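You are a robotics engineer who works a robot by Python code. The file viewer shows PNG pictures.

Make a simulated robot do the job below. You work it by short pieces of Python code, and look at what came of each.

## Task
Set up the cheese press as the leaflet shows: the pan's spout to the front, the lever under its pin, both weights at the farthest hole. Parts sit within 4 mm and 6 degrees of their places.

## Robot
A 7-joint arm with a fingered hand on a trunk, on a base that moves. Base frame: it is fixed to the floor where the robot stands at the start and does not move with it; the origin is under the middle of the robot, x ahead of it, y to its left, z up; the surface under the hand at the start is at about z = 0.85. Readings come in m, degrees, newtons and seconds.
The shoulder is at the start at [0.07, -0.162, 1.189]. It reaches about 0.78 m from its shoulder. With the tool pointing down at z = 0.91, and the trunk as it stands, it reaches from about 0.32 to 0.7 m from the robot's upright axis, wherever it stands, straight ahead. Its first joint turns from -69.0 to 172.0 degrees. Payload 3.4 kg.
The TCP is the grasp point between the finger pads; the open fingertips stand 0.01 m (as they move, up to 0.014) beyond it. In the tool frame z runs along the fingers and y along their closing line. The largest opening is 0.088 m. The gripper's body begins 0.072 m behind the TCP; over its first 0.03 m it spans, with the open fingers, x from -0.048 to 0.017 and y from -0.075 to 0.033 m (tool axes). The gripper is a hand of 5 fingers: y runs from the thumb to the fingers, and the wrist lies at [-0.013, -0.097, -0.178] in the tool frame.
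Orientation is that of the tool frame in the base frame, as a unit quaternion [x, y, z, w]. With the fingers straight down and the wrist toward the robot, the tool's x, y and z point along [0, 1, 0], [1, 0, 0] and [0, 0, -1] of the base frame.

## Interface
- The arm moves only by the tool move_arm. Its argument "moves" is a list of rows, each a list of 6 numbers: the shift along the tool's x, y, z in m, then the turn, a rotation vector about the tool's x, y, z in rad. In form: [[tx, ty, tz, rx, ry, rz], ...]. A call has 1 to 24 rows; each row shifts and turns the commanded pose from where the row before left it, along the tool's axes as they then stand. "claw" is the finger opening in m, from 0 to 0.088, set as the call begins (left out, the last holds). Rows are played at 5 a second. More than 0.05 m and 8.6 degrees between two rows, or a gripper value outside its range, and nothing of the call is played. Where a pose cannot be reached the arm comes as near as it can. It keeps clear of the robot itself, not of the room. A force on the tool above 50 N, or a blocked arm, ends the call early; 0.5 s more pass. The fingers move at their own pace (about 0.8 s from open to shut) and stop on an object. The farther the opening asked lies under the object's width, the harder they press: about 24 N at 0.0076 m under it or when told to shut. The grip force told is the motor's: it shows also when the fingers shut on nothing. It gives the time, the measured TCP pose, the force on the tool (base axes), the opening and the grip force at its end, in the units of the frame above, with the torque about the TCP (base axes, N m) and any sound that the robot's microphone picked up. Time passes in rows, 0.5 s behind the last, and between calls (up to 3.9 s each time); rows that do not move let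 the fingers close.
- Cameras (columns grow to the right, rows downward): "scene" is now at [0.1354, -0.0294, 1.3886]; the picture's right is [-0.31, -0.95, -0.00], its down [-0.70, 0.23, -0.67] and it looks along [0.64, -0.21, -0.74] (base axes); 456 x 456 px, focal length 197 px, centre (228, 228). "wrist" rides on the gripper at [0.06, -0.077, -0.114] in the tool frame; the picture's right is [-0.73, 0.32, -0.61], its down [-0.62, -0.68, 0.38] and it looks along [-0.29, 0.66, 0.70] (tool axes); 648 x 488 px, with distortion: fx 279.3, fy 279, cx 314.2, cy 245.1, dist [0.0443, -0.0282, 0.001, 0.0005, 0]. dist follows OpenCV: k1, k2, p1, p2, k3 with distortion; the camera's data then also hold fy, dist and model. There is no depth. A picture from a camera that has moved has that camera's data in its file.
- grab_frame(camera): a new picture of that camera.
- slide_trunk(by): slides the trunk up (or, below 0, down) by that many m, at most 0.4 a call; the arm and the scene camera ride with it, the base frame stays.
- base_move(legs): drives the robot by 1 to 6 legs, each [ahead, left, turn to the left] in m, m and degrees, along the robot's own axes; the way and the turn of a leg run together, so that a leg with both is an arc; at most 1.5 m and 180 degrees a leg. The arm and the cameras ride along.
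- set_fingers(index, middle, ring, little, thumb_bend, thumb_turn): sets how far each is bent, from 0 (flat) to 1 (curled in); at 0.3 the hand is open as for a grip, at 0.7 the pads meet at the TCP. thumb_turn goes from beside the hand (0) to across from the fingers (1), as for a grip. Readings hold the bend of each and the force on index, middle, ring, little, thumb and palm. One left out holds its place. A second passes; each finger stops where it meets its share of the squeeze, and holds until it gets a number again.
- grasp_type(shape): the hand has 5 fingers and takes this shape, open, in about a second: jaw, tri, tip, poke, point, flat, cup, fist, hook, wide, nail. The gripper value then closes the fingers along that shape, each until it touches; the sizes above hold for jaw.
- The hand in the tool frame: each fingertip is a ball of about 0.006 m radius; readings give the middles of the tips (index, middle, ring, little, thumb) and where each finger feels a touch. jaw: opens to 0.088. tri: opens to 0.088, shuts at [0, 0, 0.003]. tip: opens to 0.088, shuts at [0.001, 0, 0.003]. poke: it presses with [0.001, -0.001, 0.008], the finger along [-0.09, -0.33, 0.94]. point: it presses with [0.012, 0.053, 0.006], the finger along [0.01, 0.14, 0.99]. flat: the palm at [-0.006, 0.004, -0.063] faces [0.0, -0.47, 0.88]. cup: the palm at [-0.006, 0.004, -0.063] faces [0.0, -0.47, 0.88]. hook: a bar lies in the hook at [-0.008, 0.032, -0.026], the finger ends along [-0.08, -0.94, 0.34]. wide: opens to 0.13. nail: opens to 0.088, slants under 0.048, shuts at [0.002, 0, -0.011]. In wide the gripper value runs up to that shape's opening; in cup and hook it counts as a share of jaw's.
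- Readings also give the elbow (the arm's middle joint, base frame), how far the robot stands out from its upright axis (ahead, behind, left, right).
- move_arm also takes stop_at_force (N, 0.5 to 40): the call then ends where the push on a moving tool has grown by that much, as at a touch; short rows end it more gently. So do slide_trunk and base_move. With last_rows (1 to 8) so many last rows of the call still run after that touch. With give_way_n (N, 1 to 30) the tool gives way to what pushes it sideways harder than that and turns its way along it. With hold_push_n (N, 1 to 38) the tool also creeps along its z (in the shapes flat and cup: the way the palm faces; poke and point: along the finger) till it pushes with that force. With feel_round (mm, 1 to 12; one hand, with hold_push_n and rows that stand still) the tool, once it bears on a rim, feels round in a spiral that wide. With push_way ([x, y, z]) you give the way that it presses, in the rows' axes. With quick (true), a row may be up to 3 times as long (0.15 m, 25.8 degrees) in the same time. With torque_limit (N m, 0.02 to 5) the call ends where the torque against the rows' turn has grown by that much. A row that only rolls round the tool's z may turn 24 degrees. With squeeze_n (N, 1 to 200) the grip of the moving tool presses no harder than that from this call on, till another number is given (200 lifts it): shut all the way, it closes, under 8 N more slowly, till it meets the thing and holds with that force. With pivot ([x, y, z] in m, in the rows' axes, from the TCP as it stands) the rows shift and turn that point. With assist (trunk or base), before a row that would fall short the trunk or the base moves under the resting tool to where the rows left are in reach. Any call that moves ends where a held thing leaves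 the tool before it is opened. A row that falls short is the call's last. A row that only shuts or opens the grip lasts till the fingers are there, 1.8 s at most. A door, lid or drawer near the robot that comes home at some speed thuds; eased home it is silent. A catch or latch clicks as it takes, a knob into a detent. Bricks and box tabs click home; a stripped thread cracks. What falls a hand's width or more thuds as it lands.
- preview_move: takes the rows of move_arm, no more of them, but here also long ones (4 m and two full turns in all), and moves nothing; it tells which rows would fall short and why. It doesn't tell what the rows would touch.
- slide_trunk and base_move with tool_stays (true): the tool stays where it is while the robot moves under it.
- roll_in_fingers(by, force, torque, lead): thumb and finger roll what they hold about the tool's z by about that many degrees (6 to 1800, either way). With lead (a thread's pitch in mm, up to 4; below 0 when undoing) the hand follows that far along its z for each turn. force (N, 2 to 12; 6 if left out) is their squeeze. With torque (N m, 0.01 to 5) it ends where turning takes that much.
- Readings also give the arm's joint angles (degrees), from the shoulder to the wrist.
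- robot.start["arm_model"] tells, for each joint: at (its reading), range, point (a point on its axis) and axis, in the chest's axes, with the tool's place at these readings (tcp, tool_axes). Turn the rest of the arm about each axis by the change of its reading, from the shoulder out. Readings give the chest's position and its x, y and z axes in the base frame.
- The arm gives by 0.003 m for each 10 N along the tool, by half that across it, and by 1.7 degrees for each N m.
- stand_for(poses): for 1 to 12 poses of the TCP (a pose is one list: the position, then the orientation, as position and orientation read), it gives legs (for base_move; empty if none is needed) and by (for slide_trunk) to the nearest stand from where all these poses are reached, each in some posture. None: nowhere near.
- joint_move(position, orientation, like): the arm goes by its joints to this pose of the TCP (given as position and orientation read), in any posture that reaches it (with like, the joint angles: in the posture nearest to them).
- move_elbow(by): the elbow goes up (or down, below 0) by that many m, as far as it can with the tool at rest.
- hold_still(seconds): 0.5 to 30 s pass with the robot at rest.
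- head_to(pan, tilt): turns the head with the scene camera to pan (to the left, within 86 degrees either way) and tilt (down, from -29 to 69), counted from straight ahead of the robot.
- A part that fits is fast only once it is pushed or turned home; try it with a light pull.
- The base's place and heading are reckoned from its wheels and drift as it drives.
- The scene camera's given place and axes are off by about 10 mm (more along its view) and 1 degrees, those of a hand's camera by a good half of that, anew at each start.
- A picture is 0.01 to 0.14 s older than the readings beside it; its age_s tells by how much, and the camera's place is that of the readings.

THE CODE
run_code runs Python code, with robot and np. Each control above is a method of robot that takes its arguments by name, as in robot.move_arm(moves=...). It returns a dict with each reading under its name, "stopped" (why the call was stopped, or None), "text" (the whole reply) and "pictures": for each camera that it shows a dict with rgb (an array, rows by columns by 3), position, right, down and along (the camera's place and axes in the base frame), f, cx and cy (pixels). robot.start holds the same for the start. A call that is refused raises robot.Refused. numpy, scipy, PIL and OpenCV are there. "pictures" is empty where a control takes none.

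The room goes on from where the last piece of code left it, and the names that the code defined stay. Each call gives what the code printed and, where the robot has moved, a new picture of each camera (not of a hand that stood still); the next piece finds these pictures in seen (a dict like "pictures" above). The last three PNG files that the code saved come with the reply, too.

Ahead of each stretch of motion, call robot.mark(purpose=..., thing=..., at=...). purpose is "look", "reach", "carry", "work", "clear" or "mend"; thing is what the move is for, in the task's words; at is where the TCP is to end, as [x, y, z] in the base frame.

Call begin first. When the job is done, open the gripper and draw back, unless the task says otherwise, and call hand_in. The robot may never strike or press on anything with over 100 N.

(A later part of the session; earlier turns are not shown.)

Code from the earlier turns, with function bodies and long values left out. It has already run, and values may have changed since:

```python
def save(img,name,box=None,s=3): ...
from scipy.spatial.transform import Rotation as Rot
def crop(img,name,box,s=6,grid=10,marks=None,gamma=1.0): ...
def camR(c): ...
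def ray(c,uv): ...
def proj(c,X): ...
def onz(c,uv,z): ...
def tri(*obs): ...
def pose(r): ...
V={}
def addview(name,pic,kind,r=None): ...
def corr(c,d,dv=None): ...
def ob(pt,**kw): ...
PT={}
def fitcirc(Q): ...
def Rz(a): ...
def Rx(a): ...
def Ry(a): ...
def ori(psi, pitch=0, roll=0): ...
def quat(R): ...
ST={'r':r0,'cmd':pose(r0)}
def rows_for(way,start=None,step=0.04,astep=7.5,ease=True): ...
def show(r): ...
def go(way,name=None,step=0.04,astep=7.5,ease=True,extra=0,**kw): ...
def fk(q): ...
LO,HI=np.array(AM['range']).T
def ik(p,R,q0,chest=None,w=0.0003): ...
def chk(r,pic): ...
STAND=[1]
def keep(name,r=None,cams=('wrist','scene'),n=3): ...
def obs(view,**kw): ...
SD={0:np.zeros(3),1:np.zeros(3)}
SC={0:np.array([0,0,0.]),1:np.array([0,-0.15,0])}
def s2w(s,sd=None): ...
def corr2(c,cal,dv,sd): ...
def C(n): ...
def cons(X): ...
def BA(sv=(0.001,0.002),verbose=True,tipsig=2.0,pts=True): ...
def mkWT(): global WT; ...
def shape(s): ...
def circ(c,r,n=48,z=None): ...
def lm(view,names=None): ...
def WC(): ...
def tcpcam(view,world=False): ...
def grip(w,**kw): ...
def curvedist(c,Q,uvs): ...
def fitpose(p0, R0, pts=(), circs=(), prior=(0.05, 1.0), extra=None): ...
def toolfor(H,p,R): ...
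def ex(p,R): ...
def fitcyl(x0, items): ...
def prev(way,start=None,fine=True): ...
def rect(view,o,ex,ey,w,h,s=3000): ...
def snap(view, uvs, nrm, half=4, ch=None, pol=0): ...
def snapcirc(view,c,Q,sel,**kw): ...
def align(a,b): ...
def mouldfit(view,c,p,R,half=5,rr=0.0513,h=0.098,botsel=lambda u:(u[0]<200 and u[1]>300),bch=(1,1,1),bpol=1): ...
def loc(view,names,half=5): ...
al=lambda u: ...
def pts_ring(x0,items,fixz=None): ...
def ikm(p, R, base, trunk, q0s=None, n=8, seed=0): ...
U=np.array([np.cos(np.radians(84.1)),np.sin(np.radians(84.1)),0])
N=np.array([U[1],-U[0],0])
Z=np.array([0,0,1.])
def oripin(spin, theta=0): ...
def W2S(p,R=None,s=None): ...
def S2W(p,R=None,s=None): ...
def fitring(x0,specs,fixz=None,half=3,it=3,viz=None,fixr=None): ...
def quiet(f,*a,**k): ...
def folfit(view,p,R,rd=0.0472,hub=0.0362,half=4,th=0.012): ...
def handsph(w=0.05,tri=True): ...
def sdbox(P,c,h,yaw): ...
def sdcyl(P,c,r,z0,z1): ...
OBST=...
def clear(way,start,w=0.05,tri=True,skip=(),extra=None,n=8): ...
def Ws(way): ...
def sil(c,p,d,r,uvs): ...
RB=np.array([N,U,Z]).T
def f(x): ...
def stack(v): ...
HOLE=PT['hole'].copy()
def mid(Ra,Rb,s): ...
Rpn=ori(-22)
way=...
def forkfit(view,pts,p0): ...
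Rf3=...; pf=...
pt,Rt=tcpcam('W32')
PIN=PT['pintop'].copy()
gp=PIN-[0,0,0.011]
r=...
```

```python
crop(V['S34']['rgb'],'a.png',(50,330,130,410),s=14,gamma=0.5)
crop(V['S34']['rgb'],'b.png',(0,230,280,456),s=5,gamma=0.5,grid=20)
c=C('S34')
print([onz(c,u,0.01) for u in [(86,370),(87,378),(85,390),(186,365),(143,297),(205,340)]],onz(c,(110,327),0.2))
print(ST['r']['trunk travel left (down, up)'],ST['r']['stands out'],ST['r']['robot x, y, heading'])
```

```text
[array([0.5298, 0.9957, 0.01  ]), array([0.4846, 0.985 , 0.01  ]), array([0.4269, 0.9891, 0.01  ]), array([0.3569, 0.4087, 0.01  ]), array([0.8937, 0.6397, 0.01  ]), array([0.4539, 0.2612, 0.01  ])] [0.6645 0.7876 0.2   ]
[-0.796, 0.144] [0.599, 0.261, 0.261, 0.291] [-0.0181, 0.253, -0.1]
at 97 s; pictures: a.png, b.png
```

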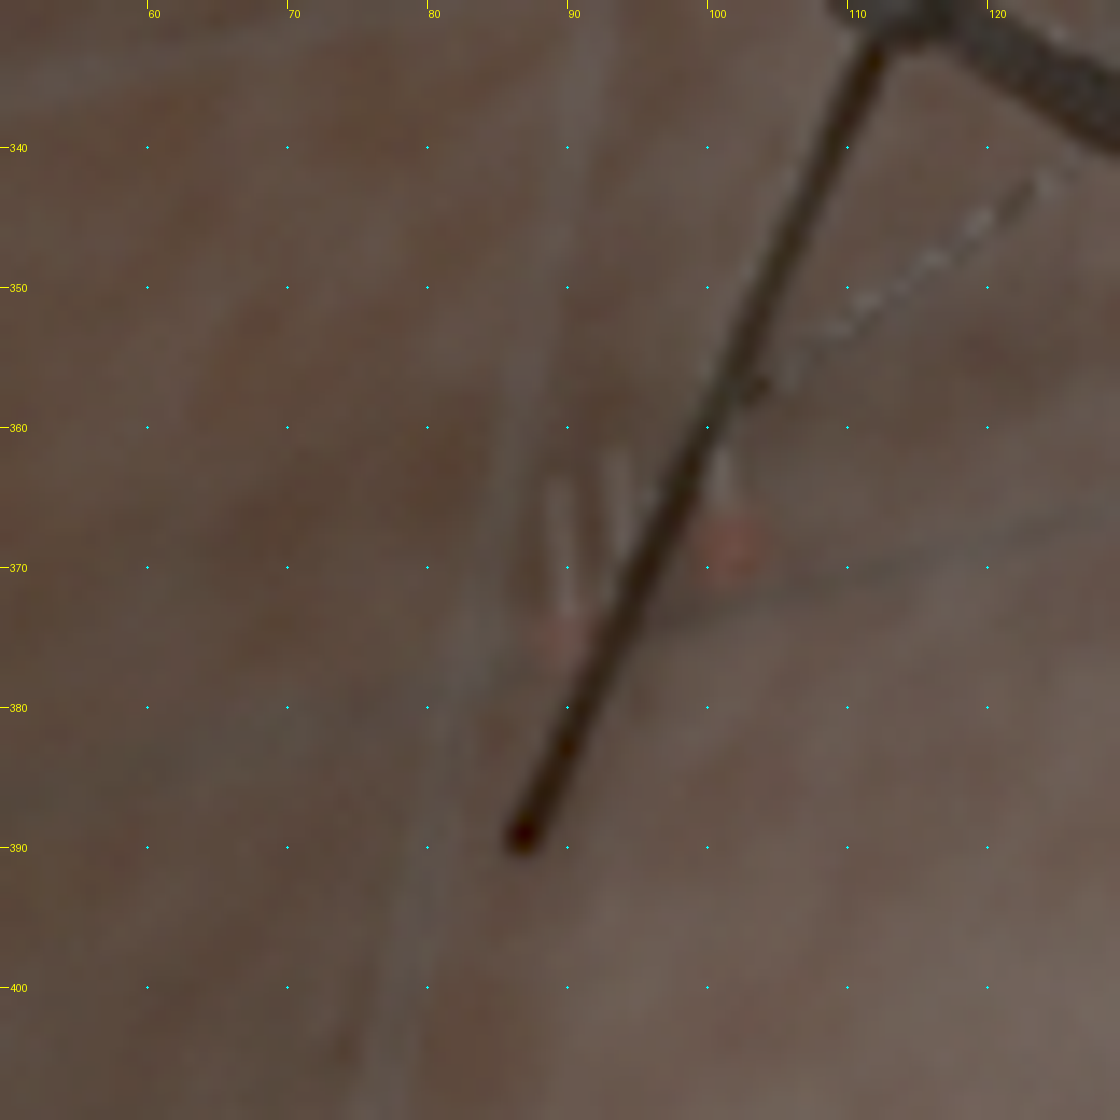

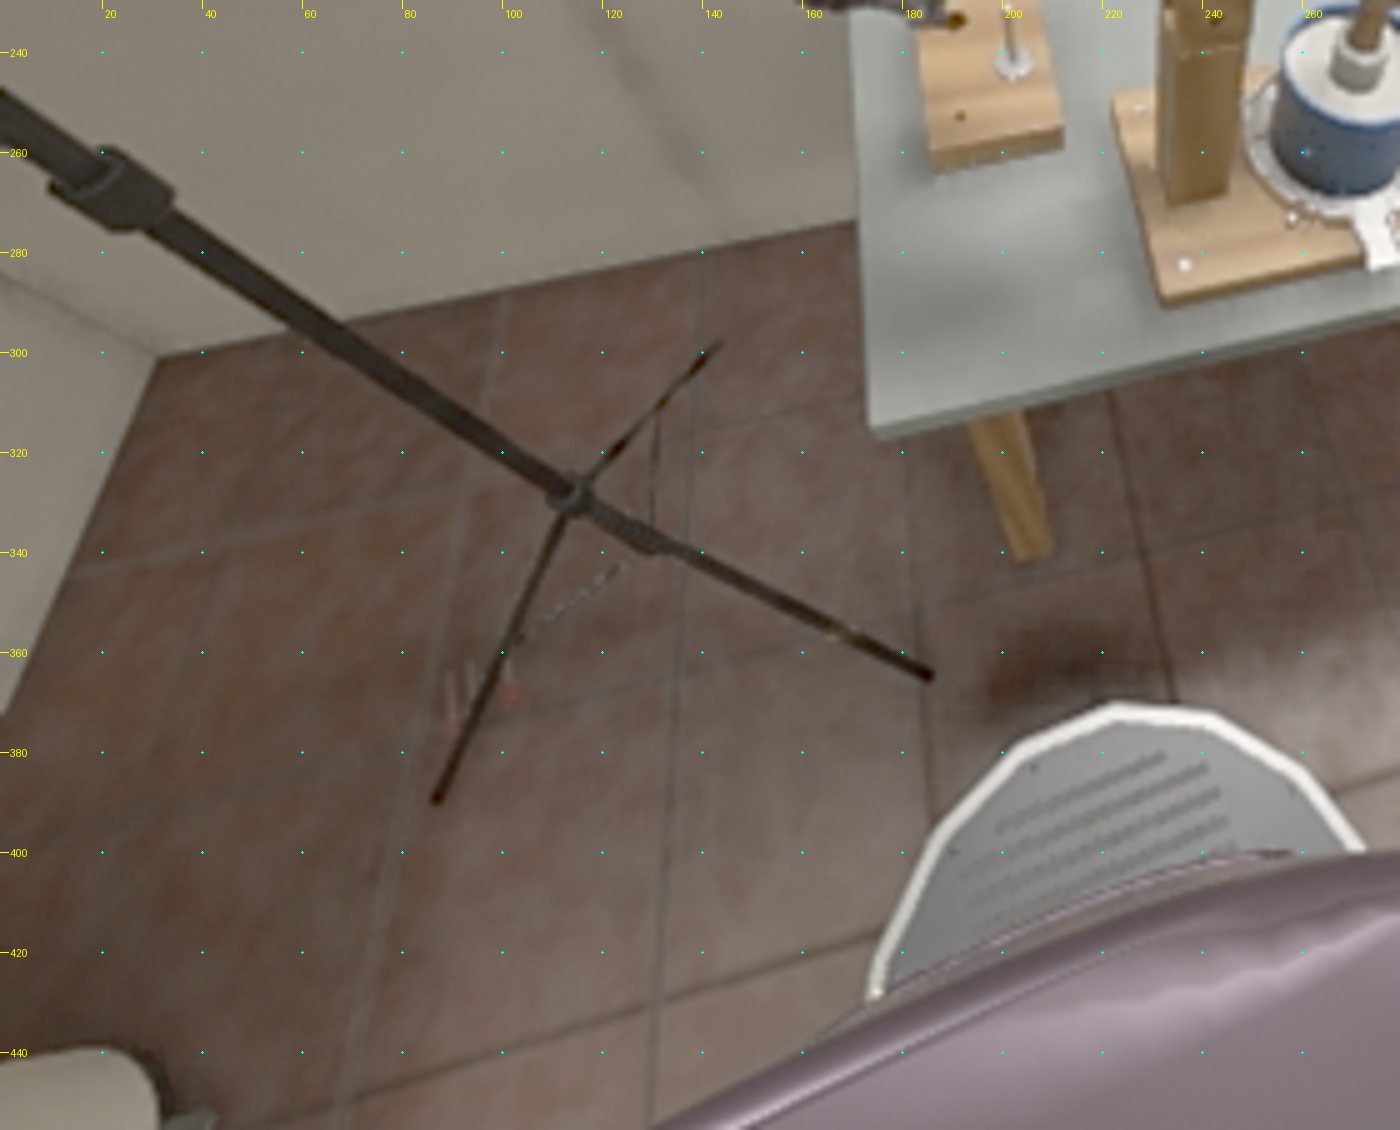

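```python
p=robot.grab_frame(camera='scene')
print(p.keys())
```

```text
dict_keys(['stopped', 'text', 'taken', 'pictures'])
at 101 s; pictures: none, as the robot has not moved
```

```python
keep('35',cams=('scene',))
im=V['S35']['rgb'];crop(im,'a.png',(0,0,456,456),2.2,grid=50)
crop(im,'b.png',(30,310,170,430),7,grid=10,gamma=0.8)
c=C('S35');print(c['position'],c['along'])
```

```text
[0.1074 0.2296 1.5075] [ 0.6256 -0.2207 -0.7483]
at 101 s; pictures: a.png, b.png
```

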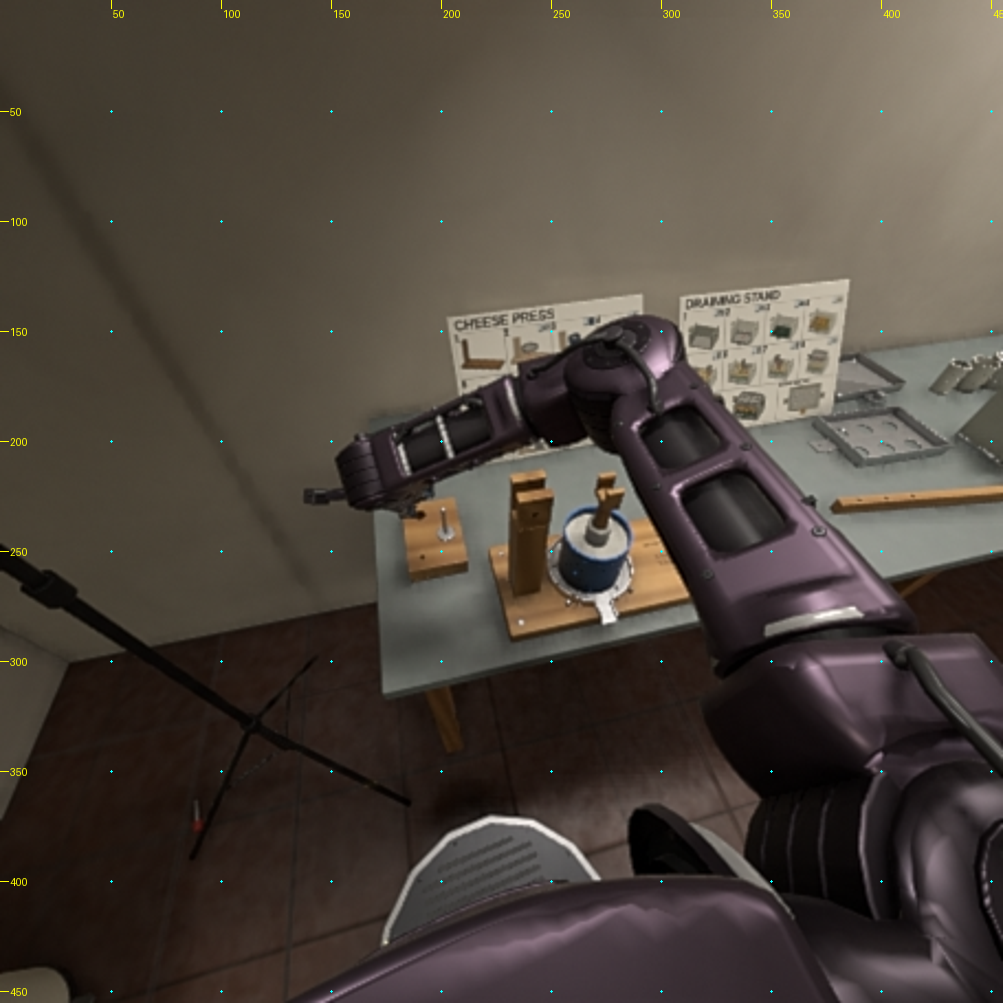

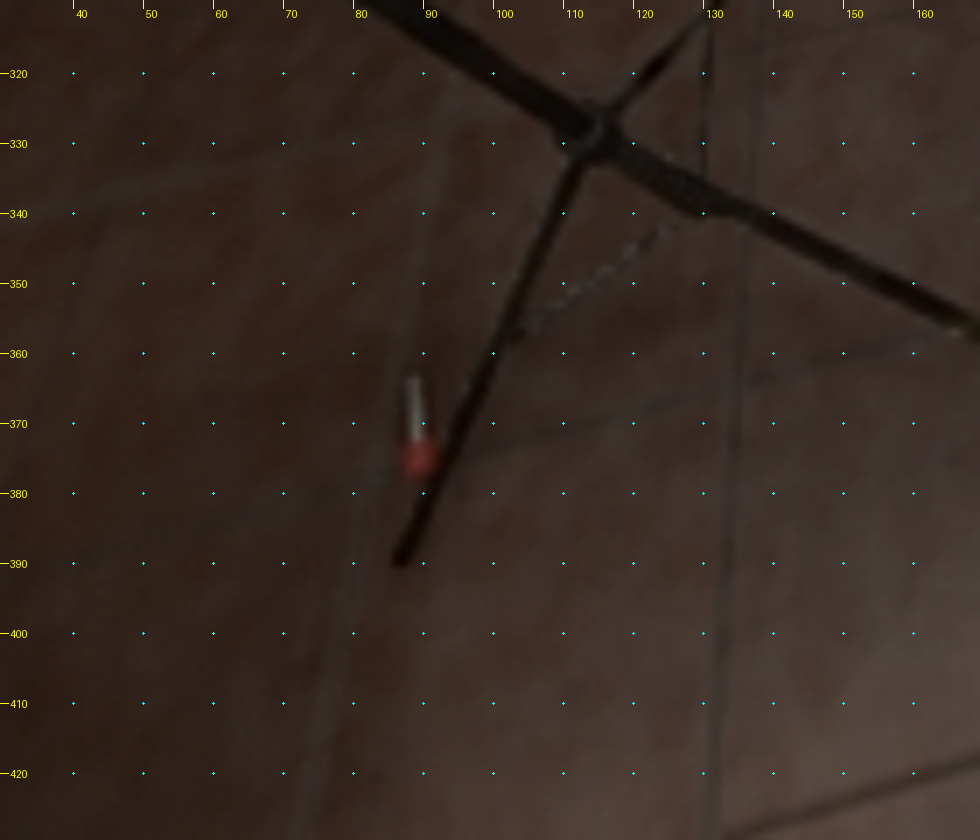

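```python
c=C('S35')
for nm,px,z in [('knob',(89.5,375),0.011),('tip',(88.5,363),0.004),('footL',(86.6,389.6),0.005),('footR',(186,364.5),0.005),('footB',(143,298),0.005),('polebot',(130,339),0.1)]:
    print(nm,onz(c,px,z) if True else 0)
print(ST['r']['text'])
```

```text
knob [0.4954 0.972  0.011 ]
tip [0.566  0.9884 0.004 ]
footL [0.4269 0.983  0.005 ]
footR [0.3603 0.4088 0.005 ]
footB [0.8882 0.6415 0.005 ]
polebot [0.5911 0.7073 0.1   ]
time: 96.1
position: [0.5443, 0.2252, 1.0123]
orientation: [0.828, 0.56, -0.001, -0.001]
force: [-0.4, -0.8, 0.7]
wrist_torque: [0.04, 0.01, 0.01]
width: 0.0
grip_force: 16.5
shape: tri
bend: [0.69, 0.71, 0.95, 0.96, 0.7, 1.0]
finger forces: [0.0, 0.1, 0.0, 0.1, 0.1, 0.0]
fingertips: [[0.0079, 0.0043, 0.0043], [-0.0063, 0.0016, 0.0025], [-0.0212, -0.0061, -0.0477], [-0.0297, -0.0069, -0.052], [0.0007, -0.004, 0.0019]]
joint angles: [92.6, 15.5, -118.1, 90.2, 53.7, -71.5, 111.1]
elbow: [0.3559, 0.0361, 1.3096]
joints allow a turn about the tool's z of: [60.0, -60.0]
trunk travel left (down, up): [-0.796, 0.144]
robot x, y, heading: [-0.0181, 0.253, -0.1]
stands out: [0.599, 0.261, 0.261, 0.291]
chest position: [-0.0186, 0.2552, 1.3096]
chest axes: [[1.0, -0.0015, -0.001], [0.0015, 1.0, 0.001], [0.001, -0.001, 1.0]]
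head pan, tilt: [-17.9, 47.8]
heard: thud
stopped in row 2: the held thing left the tool; the commanded pose is now the measured one
at 101 s; pictures: none, as the robot has not moved
```

```python
robot.mark(purpose='mend',thing='pin',at=[0.53,0.98,0.01])
r=robot.head_to(pan=62,tilt=45);ST['r']=r;print(r['text'])
keep('36',cams=('scene',))
im=V['S36']['rgb'];crop(im,'a.png',(0,0,456,456),2.2,grid=50,gamma=0.7)
c=C('S36');print(c['position'],c['along'],proj(c,np.array([0.495,0.972,0.011])))
```

```text
time: 103.3
position: [0.5444, 0.2252, 1.0122]
orientation: [0.828, 0.56, -0.001, -0.001]
force: [-0.2, -0.5, -0.3]
wrist_torque: [0.01, 0.01, -0.03]
width: 0.0
grip_force: 23.9
shape: tri
bend: [0.72, 0.72, 1.0, 1.0, 0.76, 1.0]
finger forces: [0.1, 0.1, 0.0, 0.0, 0.0, 0.0]
fingertips: [[0.0071, -0.0007, 0.0019], [-0.0067, 0.0001, 0.0021], [-0.0211, -0.0044, -0.0549], [-0.0307, -0.0044, -0.0593], [0.0002, 0.0013, -0.0007]]
joint angles: [92.6, 15.5, -118.1, 90.2, 53.7, -71.5, 111.1]
elbow: [0.3559, 0.0361, 1.3096]
trunk travel left (down, up): [-0.796, 0.144]
robot x, y, heading: [-0.0181, 0.253, -0.1]
stands out: [0.599, 0.261, 0.261, 0.292]
chest position: [-0.0185, 0.2552, 1.3097]
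chest axes: [[1.0, -0.0015, -0.0011], [0.0015, 1.0, 0.0009], [0.0011, -0.001, 1.0]]
head pan, tilt: [62.0, 45.1]
[0.0709 0.3292 1.5115] [ 0.3423  0.6094 -0.7151] [234.1083 289.3166]
at 103 s; pictures: scene, wrist, a.png
```

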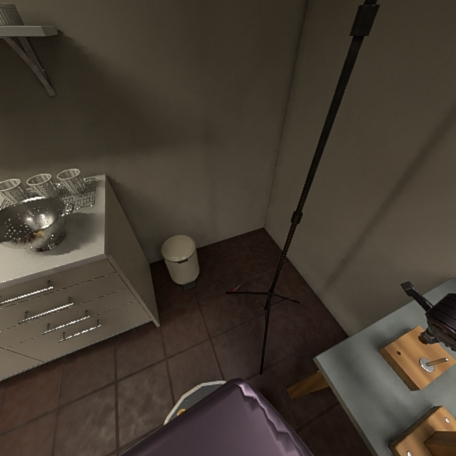

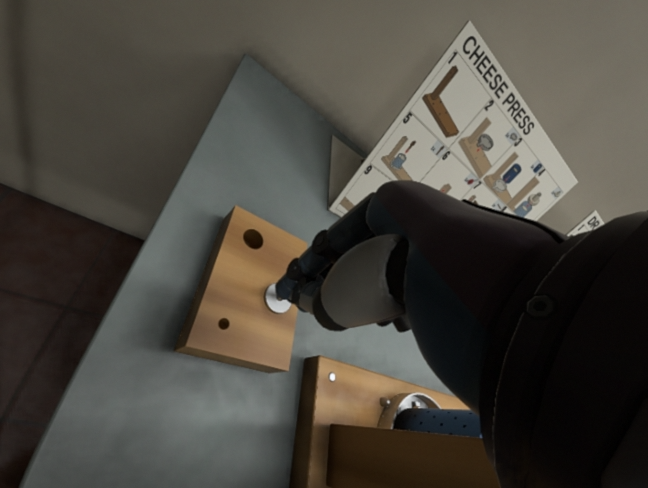

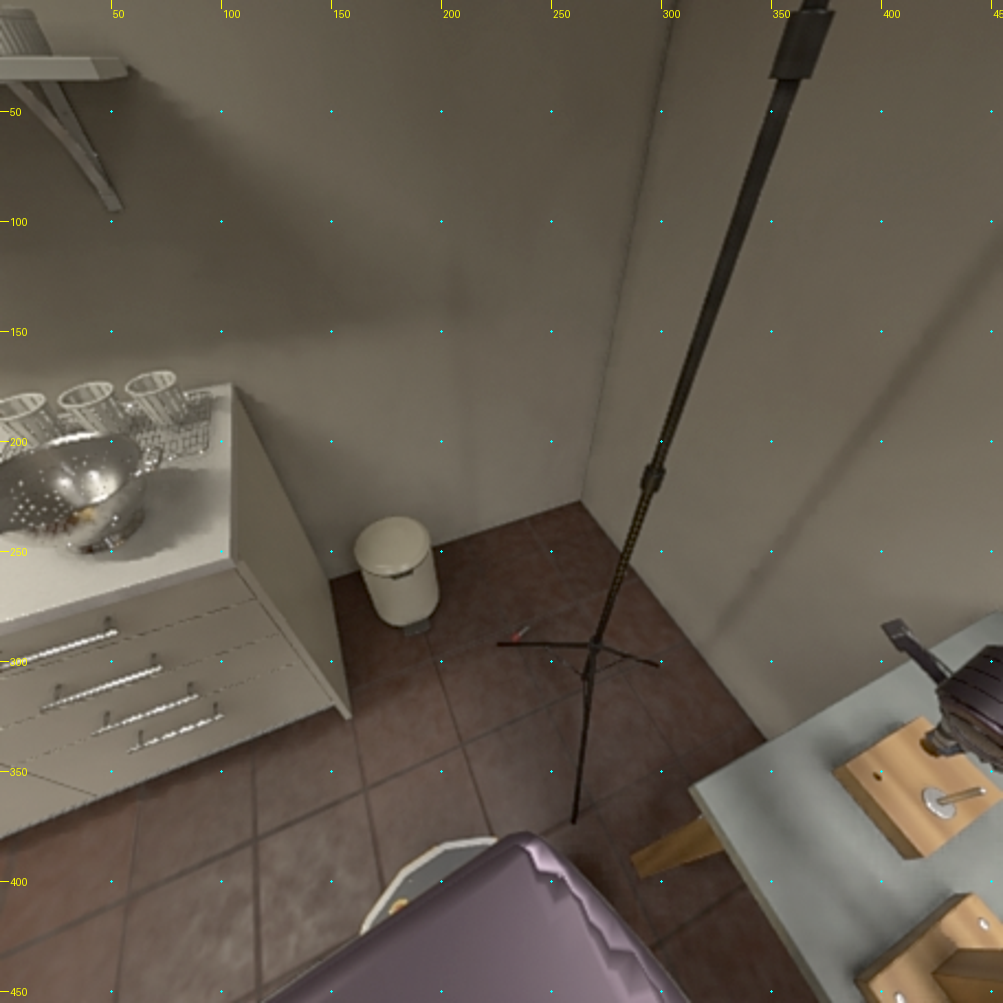

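```python
crop(im,'a.png',(140,220,320,390),5.5,grid=10,gamma=0.7)
crop(im,'b.png',(215,270,285,320),14,grid=5,gamma=0.7)
for nm,px,z in [('cab corner',(158,326),0.0),('cab front2',(0,380),0.0),('cab back',(149,262),0),('cabtop corner',(104,254),0.88),('cabtopback',(104,174),0.88),('room corner',(263,227),0),('wall2',(346,335),0),('bin bottom front',(185,284),0),('pedal',(189,287),0.01),('bin top',(178,247),0.27),('footL',(226,292),0.005),('footR',(260.5,373),0.005),('footB',(298.5,301.5),0.005)]:
    print(nm,onz(c,px,z))
print(tri([(C('S35'),(114,328)),(C('S36'),(269.5,293))]) if False else '')
```

```text
cab corner [-0.1243  0.9947  0.    ]
cab front2 [-1.0451  1.1483  0.    ]
cab back [-0.0495  1.5814  0.    ]
cabtop corner [-0.1255  0.9751  0.88  ]
cabtopback [-0.0656  1.6257  0.88  ]
room corner [1.1333 1.4505 0.    ]
wall2 [1.0151 0.3013 0.    ]
bin bottom front [0.1615 1.2153 0.    ]
pedal [0.1802 1.1681 0.01  ]
bin top [0.2098 1.392  0.27  ]
footL [0.4273 0.9859 0.005 ]
footR [0.3604 0.4129 0.005 ]
footB [0.8885 0.6433 0.005 ]

at 103 s; pictures: a.png, b.png
```

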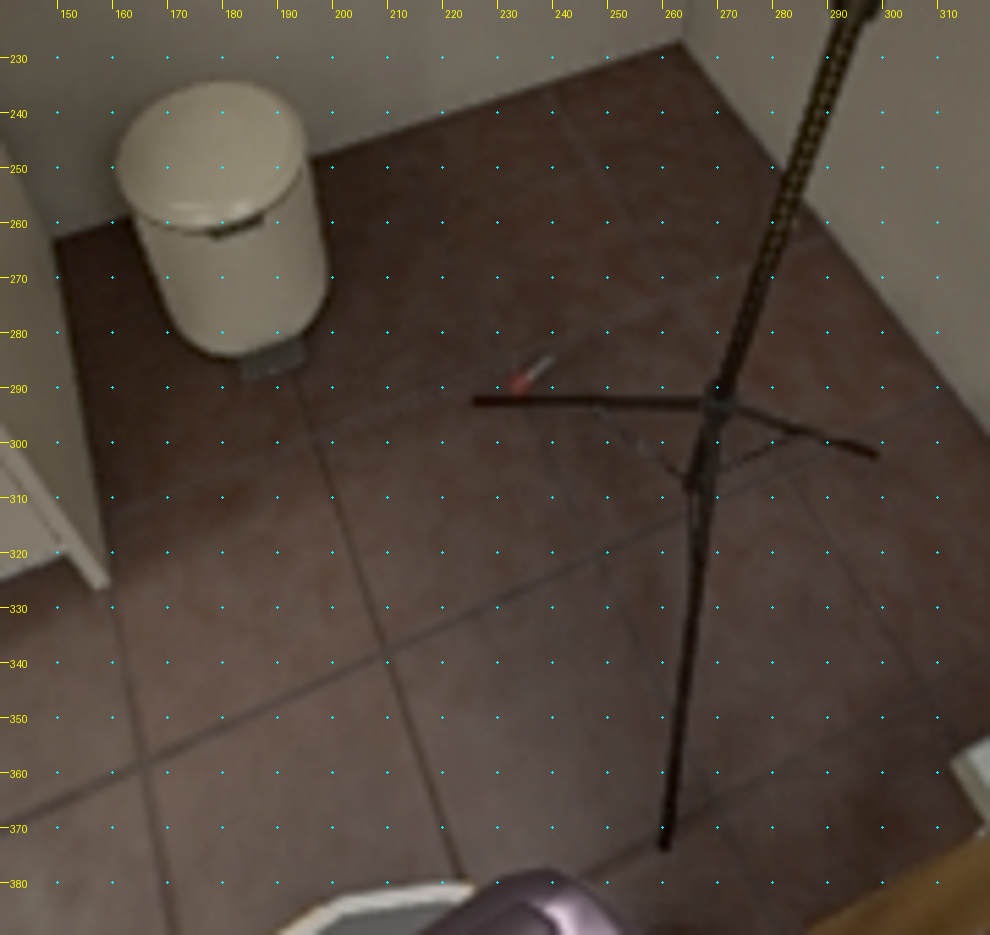

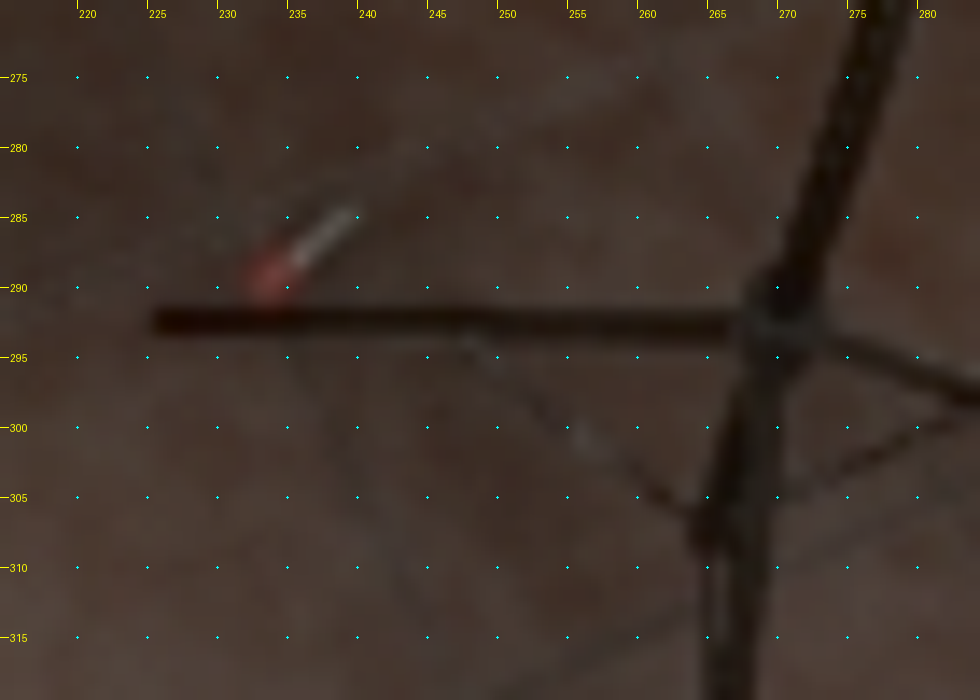

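```python
print(LO,HI)
c=C('S36');POLE=np.array([0.558,0.681])
for nm,v,px in [('hub','S36',(269.7,293)),('hub','S35',(114,328)),('bot','S36',(265,307.5)),('bot','S35',(130,339)),('clamp','S36',(296,216)),('clamp2','S36',(363,20))]:
    o,d=ray(C(v),px);t=(POLE-o[:2])@d[:2]/(d[:2]@d[:2]);print(nm,o+t*d)
print(onz(c,(233.8,289.2),0.011),onz(c,(239.6,284.3),0.004))
print([k for k in V][-12:])
print(robot.start['arm_model'])
```

```text
[ -66.  -23. -147.    2. -164.  -81. -172.] [170. 147. 147. 144. 164.  81. 172.]
hub [0.5576 0.6816 0.4045]
hub [0.5619 0.677  0.4136]
bot [0.5585 0.6803 0.1964]
bot [0.5612 0.6778 0.1871]
clamp [0.5576 0.6816 1.0207]
clamp2 [0.5577 0.6815 1.5213]
[0.4933 0.9741 0.011 ] [0.5598 0.9919 0.004 ]
['S29', 'W30', 'S30', 'W31', 'S31', 'W32', 'S32', 'W33', 'W34', 'S34', 'S35', 'S36']
{'at': [152.2, 33.5, -109.99, 102.01, 109.46, -80.79, 63.22], 'range': [[-66.0, 170.0], [-23.0, 147.0], [-147.0, 147.0], [2.0, 144.0], [-164.0, 164.0], [-81.0, 81.0], [-172.0, 172.0]], 'point': [[0.0695, -0.0934, 0.0002], [0.0695, -0.16, 0.0003], [0.1055, -0.211, 0.0687], [0.2051, -0.3078, 0.237], [0.2569, -0.2449, 0.2709], [0.337, -0.0884, 0.2954], [0.3701, -0.0885, 0.2515]], 'axis': [[0.0, -1.0, 0.0014], [0.8848, -0.0007, -0.466], [0.3886, -0.5509, 0.7386], [-0.7436, 0.2859, 0.6044], [0.4514, 0.8815, 0.1384], [0.7128, -0.4495, 0.5384], [0.6022, -0.0015, -0.7984]], 'slides': [False, False, False, False, False, False, False], 'tcp': [0.434, -0.0761, 0.1176], 'tool_axes': [[-0.0001, 1.0, -0.0019], [1.0, 0.0001, 0.0004], [0.0004, -0.0019, -1.0]]}
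at 103 s; pictures: none, as the robot has not moved
```

```python
for i,k in enumerate(['W32','W33']):
    if k in V:
        p=proj(C(k),np.array([0.553,0.217,0.93]));print(k,p)
        x,y=int(p[0]),int(p[1]);crop(V[k]['rgb'],f'{"ab"[i]}.png',(max(0,x-80),max(0,y-80),x+80,y+80),6,grid=20,gamma=0.8)
```

```text
W32 [269.1829 309.2909]
W33 [306.4167 291.7793]
at 103 s; pictures: a.png, b.png
```

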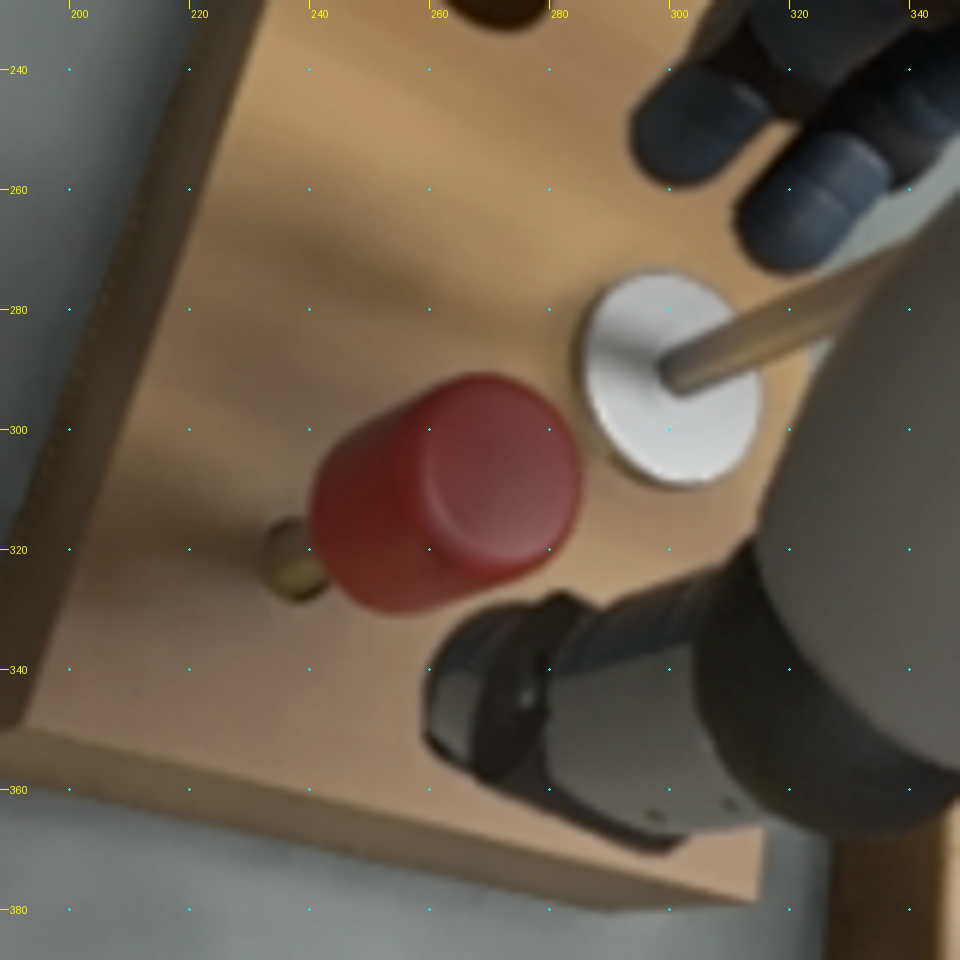

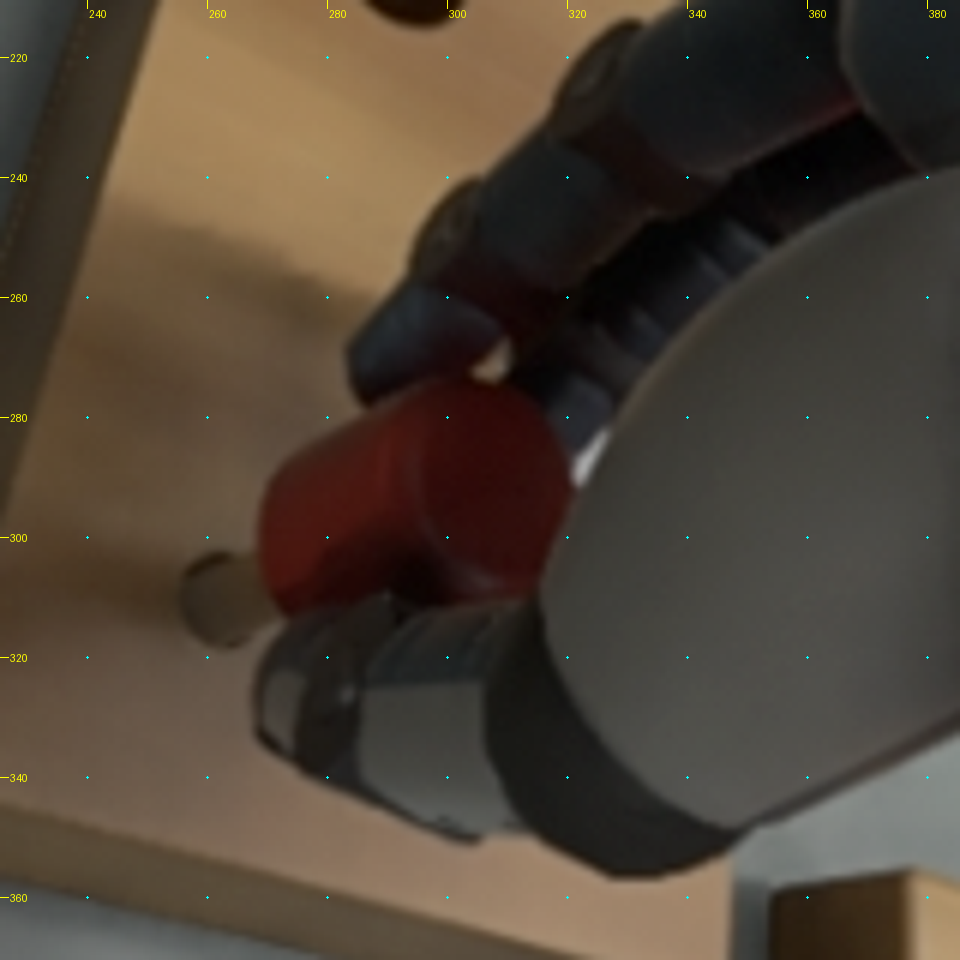

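```python
HUB=np.array([0.559,0.680,0.407]);FEET=[np.array([0.427,0.985,0.005]),np.array([0.360,0.411,0.005]),np.array([0.888,0.642,0.005])]
def dseg(P_,a,b):
    a=np.array(a,float);b=np.array(b,float);t=np.clip((P_-a)@(b-a)/((b-a)@(b-a)),0,1);return np.linalg.norm(P_-a-t[:,None]*(b-a),axis=1)
def dtripod(P_):
    P_=np.atleast_2d(P_)
    d=[dseg(P_,f,HUB)-0.009 for f in FEET]+[dseg(P_,(0.559,0.68,0.18),(0.559,0.68,2.0))-0.016]+[dseg(P_,(f+HUB)/2,(0.559,0.68,0.19))-0.004 for f in FEET]
    return np.min(d,0)
OBST['tripod']=dtripod
def armsph(q,base,trunk):
    a,B,P_=fk(q);Rb=Rz(base[2]);ch=np.array([0,-0.003,1.189+trunk]);S=[]
    for i,j,r in((1,3,0.065),(3,5,0.05),(5,6,0.045)):
        for s in np.linspace(0,1,6):S.append([*(Rb@(P_[i]*(1-s)+P_[j]*s+ch)+[base[0],base[1],0]),r])
    return np.array(S),Rb@(a+ch)+[base[0],base[1],0],Rb@B
KN=np.array([0.493,0.974,0.012])
for psi,roll in[(-75,0),(-75,15),(-75,-15),(-75,25),(-75,-25),(105,0)]:
  for dx in(0,0.02,0.04):
    R=ori(psi,0,roll);H=handsph(0.035,True);p=KN+dx*np.array([0.966,0.259,0]);P_=H[:,:3]@R.T+p;d=dtripod(P_)-H[:,3]
    print(psi,roll,dx,R[:,2].round(2),round(d.min(),3),H[d.argmin(),:3].round(3))
Q0=[[105,20,-120,100,70,-50,70],[90,60,-110,80,140,-60,-90],[40,30,-60,80,0,30,0],[40,30,-60,80,-90,50,0],[40,30,-60,80,90,-50,160],[40,30,-60,80,0,-40,-140]]
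for hd in(30,55,80):
  for tr in(-0.67,-0.6):
    b=(0.15,0.77,hd);m=ikm(KN,ori(-75),b,tr,Q0);S,_,_=armsph(m[1],b,tr);print(hd,tr,m[0],m[1],'arm clr',(dtripod(S[:,:3])-S[:,3]).min().round(3))
for b in[(-0.018,0.253,0),(-0.018,0.15,0),(0,0.3,-20),(0.0,0.35,-40)]:
  for tr in (0.12,0.26):
    m=ikm(HOLE-N*0.05,ori(-95.9),b,tr,Q0);print(b,tr,m)
```

```text
-75 0 0 [ 0.  0. -1.] -0.001 [-0.035  0.02  -0.045]
-75 0 0.02 [ 0.  0. -1.] 0.018 [-0.035  0.02  -0.045]
-75 0 0.04 [ 0.  0. -1.] 0.038 [-0.033  0.018 -0.087]
-75 15 0 [ 0.25  0.07 -0.97] -0.009 [-0.033  0.011 -0.046]
-75 15 0.02 [ 0.25  0.07 -0.97] -0.001 [-0.033  0.018 -0.087]
-75 15 0.04 [ 0.25  0.07 -0.97] 0.016 [-0.033  0.018 -0.087]
-75 -15 0 [-0.25 -0.07 -0.97] 0.01 [-0.035  0.02  -0.045]
-75 -15 0.02 [-0.25 -0.07 -0.97] 0.03 [-0.035  0.02  -0.045]
-75 -15 0.04 [-0.25 -0.07 -0.97] 0.05 [-0.035  0.02  -0.045]
-75 25 0 [ 0.41  0.11 -0.91] -0.013 [-0.032  0.003 -0.047]
-75 25 0.02 [ 0.41  0.11 -0.91] -0.013 [-0.033  0.018 -0.087]
-75 25 0.04 [ 0.41  0.11 -0.91] 0.003 [-0.033  0.018 -0.087]
-75 -25 0 [-0.41 -0.11 -0.91] 0.02 [-0.035  0.02  -0.045]
-75 -25 0.02 [-0.41 -0.11 -0.91] 0.04 [-0.035  0.02  -0.045]
-75 -25 0.04 [-0.41 -0.11 -0.91] 0.06 [-0.035  0.02  -0.045]
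105 0 0 [ 0.  0. -1.] -0.022 [ 0.043 -0.083 -0.131]
105 0 0.02 [ 0.  0. -1.] -0.031 [ 0.064 -0.085 -0.122]
105 0 0.04 [ 0.  0. -1.] -0.015 [ 0.064 -0.085 -0.122]
30 -0.67 0.0 [  65.  -15. -138.   48.  -85.   81.   -3.] arm clr 0.07
30 -0.6 -3.6 [  43.  -22. -121.   12.   71.  -78.  159.] arm clr 0.062
55 -0.67 8.6 [  71.   15. -136.   76.  -86.   72.   16.] arm clr 0.07
55 -0.6 8.6 [  56.   10. -130.   53.  -91.   72.    6.] arm clr 0.066
80 -0.67 12.0 [  64.   48. -127.   92.   83.  -69. -154.] arm clr 0.072
80 -0.6 15.1 [  50.   40. -119.   73.  -98.   66.   18.] arm clr 0.07
(-0.018, 0.253, 0) 0.12 (np.float64(0.0), array([ 125.,   16., -147.,  119.,  -77.,   74.,   -5.]), array([ 0.3298, -0.2329,  1.4629]))
(-0.018, 0.253, 0) 0.26 (np.float64(0.9), array([  99.,   15., -146.,  107.,  -94.,   73.,    5.]), array([ 0.3714, -0.2301,  1.474 ]))
(-0.018, 0.15, 0) 0.12 (np.float64(5.5), array([ 124.,   -2., -141.,  109.,  -62.,   73.,   -4.]), array([ 0.3368, -0.1318,  1.4636]))
(-0.018, 0.15, 0) 0.26 (np.float64(4.2), array([  98.,   -2., -143.,   97.,  -80.,   73.,    6.]), array([ 0.3777, -0.1336,  1.4699]))
(0, 0.3, -20) 0.12 (np.float64(5.3), array([ 124.,    0., -142.,  110.,  -76.,   71.,  -16.]), array([ 0.3388, -0.1466,  1.4625]))
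(0, 0.3, -20) 0.26 (np.float64(3.7), array([  98.,   -0., -143.,   99.,  -94.,   73.,   -7.]), array([ 0.3785, -0.1452,  1.4711]))
(0.0, 0.35, -40) 0.12 (np.float64(8.1), array([ 120.,  -13., -135.,   94.,  101.,  -73.,  148.]), array([ 0.3377, -0.0749,  1.4379]))
(0.0, 0.35, -40) 0.26 (np.float64(5.8), array([  94.,  -13., -138.,   82.,  -98.,   75.,  -25.]), array([ 0.3665, -0.0734,  1.4474]))
at 103 s; pictures: none, as the robot has not moved
```

```python
def oriins(spin,al=13):
    # pin along (cos al,0,-sin al) in tool = N in world; spin 0: tool down, >0: tool z leans to +U
    s=np.radians(spin);z0=-np.cos(s)*Z+np.sin(s)*U;R0=np.array([N,np.cross(z0,N),z0]).T
    return R0@Ry(-al)
R=oriins(0);print(R.T@N, (ori(-75,0,-20).T@np.array([0.966*0.993,0.259*0.993,-0.115])))
QF=[[98,-2,-143,97,-80,73,6],[60,30,-110,90,-100,50,0]]
for b in[(-0.018,0.253,0),(-0.018,0.15,0),(-0.08,0.25,0),(-0.05,0.3,-20)]:
  for tr in (0.12,0.24):
    print(b,tr,[(sp,)+tuple((lambda m:(float(m[0]),m[1].astype(int).tolist()))(ikm(HOLE-N*0.05,oriins(sp),b,tr,QF))) for sp in(0,20,40,60)])
print()
for xy in((0.15,0.77),(0.16,0.80),(0.13,0.72)):
 for hd in(60,80,100):
  for tr in(-0.66,-0.58):
    b=(*xy,hd);m=ikm(KN,ori(-75,0,-20),b,tr,[[50,40,-119,73,-98,66,18]]);S,_,_=armsph(m[1],b,tr);print(xy,hd,tr,m[0],m[1],'arm clr',(dtripod(S[:,:3])-S[:,3]).min().round(3))
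```

```text
[ 0.9744 -0.     -0.225 ] [ 0.9726 -0.0002 -0.2316]
(-0.018, 0.253, 0) 0.12 [(0, 0.0, [122, 16, -147, 109, -66, 79, -23]), (20, 6.0, [123, 35, -141, 114, -71, 73, -30]), (40, 10.3, [115, 54, -129, 115, -73, 71, -41]), (60, 14.4, [100, 67, -113, 112, -67, 67, -58])]
(-0.018, 0.253, 0) 0.24 [(0, 0.4, [102, 15, -147, 100, -78, 74, -16]), (20, 11.0, [99, 35, -135, 107, -88, 70, -24]), (40, 19.9, [92, 51, -125, 107, -87, 61, -40]), (60, 25.2, [86, 60, -122, 102, -71, 49, -66])]
(-0.018, 0.15, 0) 0.12 [(0, 2.2, [122, -3, -145, 100, -50, 77, -23]), (20, 11.4, [120, 17, -135, 109, -62, 70, -21]), (40, 15.7, [111, 37, -124, 115, -71, 65, -26]), (60, 21.0, [96, 53, -109, 117, -73, 60, -38])]
(-0.018, 0.15, 0) 0.24 [(0, 3.2, [101, -2, -144, 90, -66, 75, -14]), (20, 13.2, [98, 18, -133, 102, -80, 68, -15]), (40, 18.7, [88, 37, -119, 107, -89, 62, -24]), (60, 25.9, [71, 50, -101, 107, -88, 55, -42])]
(-0.08, 0.25, 0) 0.12 [(0, -1.9, [118, 13, -147, 94, -65, 81, -33]), (20, 5.9, [119, 28, -141, 97, -65, 74, -41]), (40, 10.3, [112, 45, -129, 98, -66, 71, -51]), (60, 14.2, [101, 56, -116, 96, -60, 67, -66])]
(-0.08, 0.25, 0) 0.24 [(0, 0.4, [99, 11, -147, 82, -73, 77, -29]), (20, 10.3, [97, 29, -134, 89, -81, 71, -36]), (40, 16.9, [90, 44, -121, 91, -80, 64, -50]), (60, 27.1, [86, 50, -120, 86, -61, 53, -75])]
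(-0.05, 0.3, -20) 0.12 [(0, 0.7, [118, -7, -146, 84, -60, 79, -45]), (20, 8.2, [116, 9, -138, 88, -62, 73, -52]), (40, 11.6, [110, 23, -128, 87, -59, 69, -64]), (60, 13.4, [101, 33, -120, 83, -50, 68, -79])]
(-0.05, 0.3, -20) 0.24 [(0, 2.5, [97, -6, -144, 74, -75, 78, -38]), (20, 10.6, [96, 10, -133, 80, -78, 70, -47]), (40, 18.0, [92, 22, -125, 79, -71, 63, -63]), (60, 21.2, [85, 29, -120, 72, -55, 60, -86])]

(0.15, 0.77) 60 -0.66 7.3 [  67.   22. -133.   64.  -70.   74.  -14.] arm clr 0.088
(0.15, 0.77) 60 -0.58 2.0 [  46.    7. -120.   18.  -75.   79.  -35.] arm clr 0.09
(0.15, 0.77) 80 -0.66 12.3 [  60.   49. -122.   78.  -78.   69.   -7.] arm clr 0.093
(0.15, 0.77) 80 -0.58 13.8 [  45.   37. -116.   51.  -74.   67.  -20.] arm clr 0.086
(0.15, 0.77) 100 -0.66 19.8 [  35.   71. -101.   85.  -79.   61.   -8.] arm clr 0.092
(0.15, 0.77) 100 -0.58 22.5 [ 27.  56. -99.  60. -72.  59. -20.] arm clr 0.093
(0.16, 0.8) 60 -0.66 9.4 [  67.   27. -131.   73.  -75.   72.   -8.] arm clr 0.094
(0.16, 0.8) 60 -0.58 8.5 [  50.   17. -125.   43.  -76.   73.  -22.] arm clr 0.084
(0.16, 0.8) 80 -0.66 13.7 [  57.   53. -120.   85.  -83.   67.   -2.] arm clr 0.092
(0.16, 0.8) 80 -0.58 16.3 [  43.   41. -113.   60.  -80.   65.  -14.] arm clr 0.091
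(0.16, 0.8) 100 -0.66 22.5 [ 28.  73. -97.  91. -84.  58.  -3.] arm clr 0.089
(0.16, 0.8) 100 -0.58 25.4 [ 22.  58. -95.  67. -78.  56. -14.] arm clr 0.092
(0.13, 0.72) 60 -0.66 0.5 [  64.   12. -135.   40.  -61.   81.  -28.] arm clr 0.086
(0.13, 0.72) 60 -0.58 -7.7 [  46.    4. -102.   12.  -93.   80.  -38.] arm clr 0.075
(0.13, 0.72) 80 -0.66 8.9 [  63.   42. -126.   63.  -68.   72.  -18.] arm clr 0.092
(0.13, 0.72) 80 -0.58 2.7 [  42.   21. -114.   12.  -66.   78.  -41.] arm clr 0.092
(0.13, 0.72) 100 -0.66 15.3 [  45.   66. -109.   72.  -70.   66.  -17.] arm clr 0.092
(0.13, 0.72) 100 -0.58 15.8 [  33.   48. -106.   41.  -61.   65.  -32.] arm clr 0.088
at 103 s; pictures: none, as the robot has not moved
```

```python
def dbox(P_,c,ax,half):
    d=np.abs((P_-c)@ax)-half;return np.linalg.norm(np.maximum(d,0),axis=1)+np.minimum(d.max(1),0)
OBST['cab']=lambda P_:dbox(P_,np.array([-0.125,0.96,0])-N*0.6+U*0.33+Z*0.5,RB,np.array([0.6,0.33,0.52]))
OBST['bin']=lambda P_:dseg(P_,(0.19,1.32,0),(0.19,1.32,0.25))-0.12
OBST['wallL']=lambda P_:(np.array([1.133,1.45,0])-P_)@U
OBST['wallB']=lambda P_:(np.array([1.133,1.45,0])-P_)@N
print(list(OBST))
def bodyclr(qs,bases,trunks,keys=None,w=0.04,extra=None):
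    best={};H=handsph(w,True)
    if extra is not None:H=np.r_[H,extra]
    for i,(q,b,t) in enumerate(zip(qs,bases,trunks)):
        S,p,R=armsph(q,b,t);A=np.r_[S,np.c_[H[:,:3]@R.T+p,H[:,3]]]
        for k,f in OBST.items():
            if keys and k not in keys: continue
            d=f(A[:,:3])-A[:,3];j=d.argmin()
            if k not in best or d[j]<best[k][0]:best[k]=(round(float(d[j]),3),i,int(j))
    return {k:v for k,v in best.items() if v[0]<0.2}
q0=np.array(ST['r']['joint angles'] if 'joint angles' in ST['r'] else ST['r']['joint_angles'])
bs=[(-0.018,0.253,a) for a in range(0,91,6)]+[(-0.018,y,90) for y in np.linspace(0.253,0.52,6)]+[(-0.018+0.168*s,0.52+0.265*s,90) for s in np.linspace(0,1,8)]
print('drive',bodyclr([q0]*len(bs),bs,[0.12]*len(bs)))
B4=(0.15,0.785,90);RG=ori(-75,0,-20)
for tr,h in((-0.6,0.14),(-0.62,0.12),(-0.6,0.2)):
    pre=KN-RG[:,2]*h;m=ikm(pre,RG,B4,tr,[[50,40,-119,73,-98,66,18]]);print(tr,h,pre,m[0],m[1],ikm(KN,RG,B4,tr,[[50,40,-119,73,-98,66,18]])[:2])
    qs=[q0+(m[1]-q0)*s for s in np.linspace(0,1,21)];ps=np.array([armsph(q,B4,0.12)[1] for q in qs])
    print(' dev',dseg(ps,ps[0],ps[-1]).max().round(3),'zmin',ps[:,2].min().round(3),ps[-1].round(3),bodyclr(qs,[B4]*21,[0.12]*21))
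    print(' sink',bodyclr([m[1]]*15,[B4]*15,np.linspace(0.12,tr,15)))
```

```text
['table', 'board', 'post', 'mould', 'block', 'pin', 'peg', 'pusher', 'leaflet', 'tripod', 'cab', 'bin', 'wallL', 'wallB']
drive {'table': (0.15, 0, 18), 'board': (0.16, 0, 26), 'post': (0.092, 0, 9), 'mould': (0.198, 0, 37), 'block': (0.116, 0, 18), 'pin': (0.068, 0, 18), 'peg': (0.059, 0, 26), 'pusher': (0.173, 0, 5), 'tripod': (0.1, 7, 22), 'cab': (0.093, 21, 61), 'wallL': (0.159, 29, 22)}
-0.6 0.14 [0.5393 0.9864 0.1436] 7.9 [  65.   74. -120.   91.  -80.   73.  -10.] (np.float64(18.7), array([  39.,   53., -108.,   67.,  -79.,   62.,  -13.]))
 dev 0.064 zmin 0.856 [0.543 0.992 0.864] {'tripod': (0.16, 20, 3), 'cab': (0.185, 0, 61), 'wallL': (0.124, 5, 37)}
 sink {'tripod': (0.088, 14, 26)}
-0.62 0.12 [0.5326 0.9846 0.1248] 8.0 [  65.   74. -120.   93.  -80.   73.   -8.] (np.float64(18.0), array([  42.,   57., -109.,   74.,  -80.,   63.,  -10.]))
 dev 0.061 zmin 0.859 [0.533 0.989 0.866] {'tripod': (0.16, 20, 3), 'cab': (0.185, 0, 61), 'wallL': (0.126, 5, 37)}
 sink {'tripod': (0.074, 14, 26)}
-0.6 0.2 [0.5591 0.9917 0.1999] 0.0 [  86.   81. -134.   97.  -79.   81.  -11.] (np.float64(18.7), array([  39.,   53., -108.,   67.,  -79.,   62.,  -13.]))
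 dev 0.074 zmin 0.912 [0.56  0.987 0.92 ] {'tripod': (0.143, 20, 3), 'cab': (0.185, 0, 61), 'wallL': (0.113, 5, 26)}
 sink {'tripod': (0.112, 14, 26)}
at 103 s; pictures: none, as the robot has not moved
```

```python
robot.mark(purpose='mend',thing='pin',at=[0.493,0.974,0.012])
r=robot.base_move(legs=[[0,0,90],[0.267,0,0],[0.265,-0.168,0]]);ST['r']=r;ST['cmd']=pose(r);show(r)
r=robot.head_to(pan=-55,tilt=62);ST['r']=r;print(r['text'])
STAND[0]=4;SD[4]=SD[3].copy();SC[4]=np.array([0.15,0.785,0]);print(SD,SC)
keep('37',cams=('scene',))
im=V['S37']['rgb'];c=C('S37')
mk=[proj(c,p) for p in FEET+[HUB,KN,np.array([0.56,0.992,0.004]),np.array([-0.124,0.99,0])]]
crop(im,'a.png',(0,0,456,456),2.2,grid=50,gamma=0.7,marks=mk);print(mk)
```

```text
t 111.4 p [0.1329 1.3684 1.0125] err mm [0. 0. 0.] deg [0. 0. 0.] F [0.0, -1.2, -0.8] T [-0.04, 0.0, 0.03] w 0.0 g 24.4 ff [0.0, 0.0, 0.1, 0.0, 0.0, 0.0] stopped None
   q [92.6, 15.5, -118.1, 90.1, 53.7, -71.5, 111.0] elbow [0.3302, 1.1853, 1.3105] chest [0.1249, 0.8032, 1.3106]
time: 113.7
position: [0.1339, 1.3677, 1.0133]
orientation: [0.173, 0.985, -0.002, -0.001]
force: [0.7, 0.5, -0.7]
wrist_torque: [0.01, -0.02, -0.01]
width: 0.0
grip_force: 24.3
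shape: tri
bend: [0.72, 0.72, 1.0, 1.0, 0.76, 1.0]
finger forces: [0.0, 0.1, 0.1, 0.0, 0.1, 0.0]
fingertips: [[0.0071, -0.0007, 0.0019], [-0.0067, 0.0001, 0.0021], [-0.0211, -0.0044, -0.0549], [-0.0307, -0.0044, -0.0593], [0.0002, 0.0013, -0.0007]]
joint angles: [92.6, 15.5, -118.1, 90.2, 53.7, -71.5, 111.1]
elbow: [0.3302, 1.1853, 1.3105]
trunk travel left (down, up): [-0.796, 0.144]
robot x, y, heading: [0.126, 0.801, 92.2]
stands out: [0.599, 0.261, 0.261, 0.292]
chest position: [0.1248, 0.8039, 1.3099]
chest axes: [[-0.0383, 0.9993, -0.0011], [-0.9993, -0.0383, 0.001], [0.001, 0.0011, 1.0]]
head pan, tilt: [-55.0, 61.9]
{0: array([-0.0005, -0.0012, -0.0004]), 1: array([0., 0., 0.]), 2: array([-0.001 ,  0.0006,  0.0011]), 3: array([-0.0017,  0.001 ,  0.001 ]), 4: array([-0.0017,  0.001 ,  0.001 ])} {0: array([0., 0., 0.]), 1: array([ 0.  , -0.15,  0.  ]), 2: array([-0.0582,  0.212 ,  0.    ]), 3: array([-0.0582,  0.212 ,  0.    ]), 4: array([0.15 , 0.785, 0.   ])}
[array([235.8386, 290.113 ]), array([302.9077, 354.1253]), array([306.7458, 267.9525]), array([300.5394, 291.2138]), array([242.2937, 283.4354]), array([245.2819, 274.9744]), array([184.1664, 362.669 ])]
at 114 s; pictures: scene, wrist, a.png
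```

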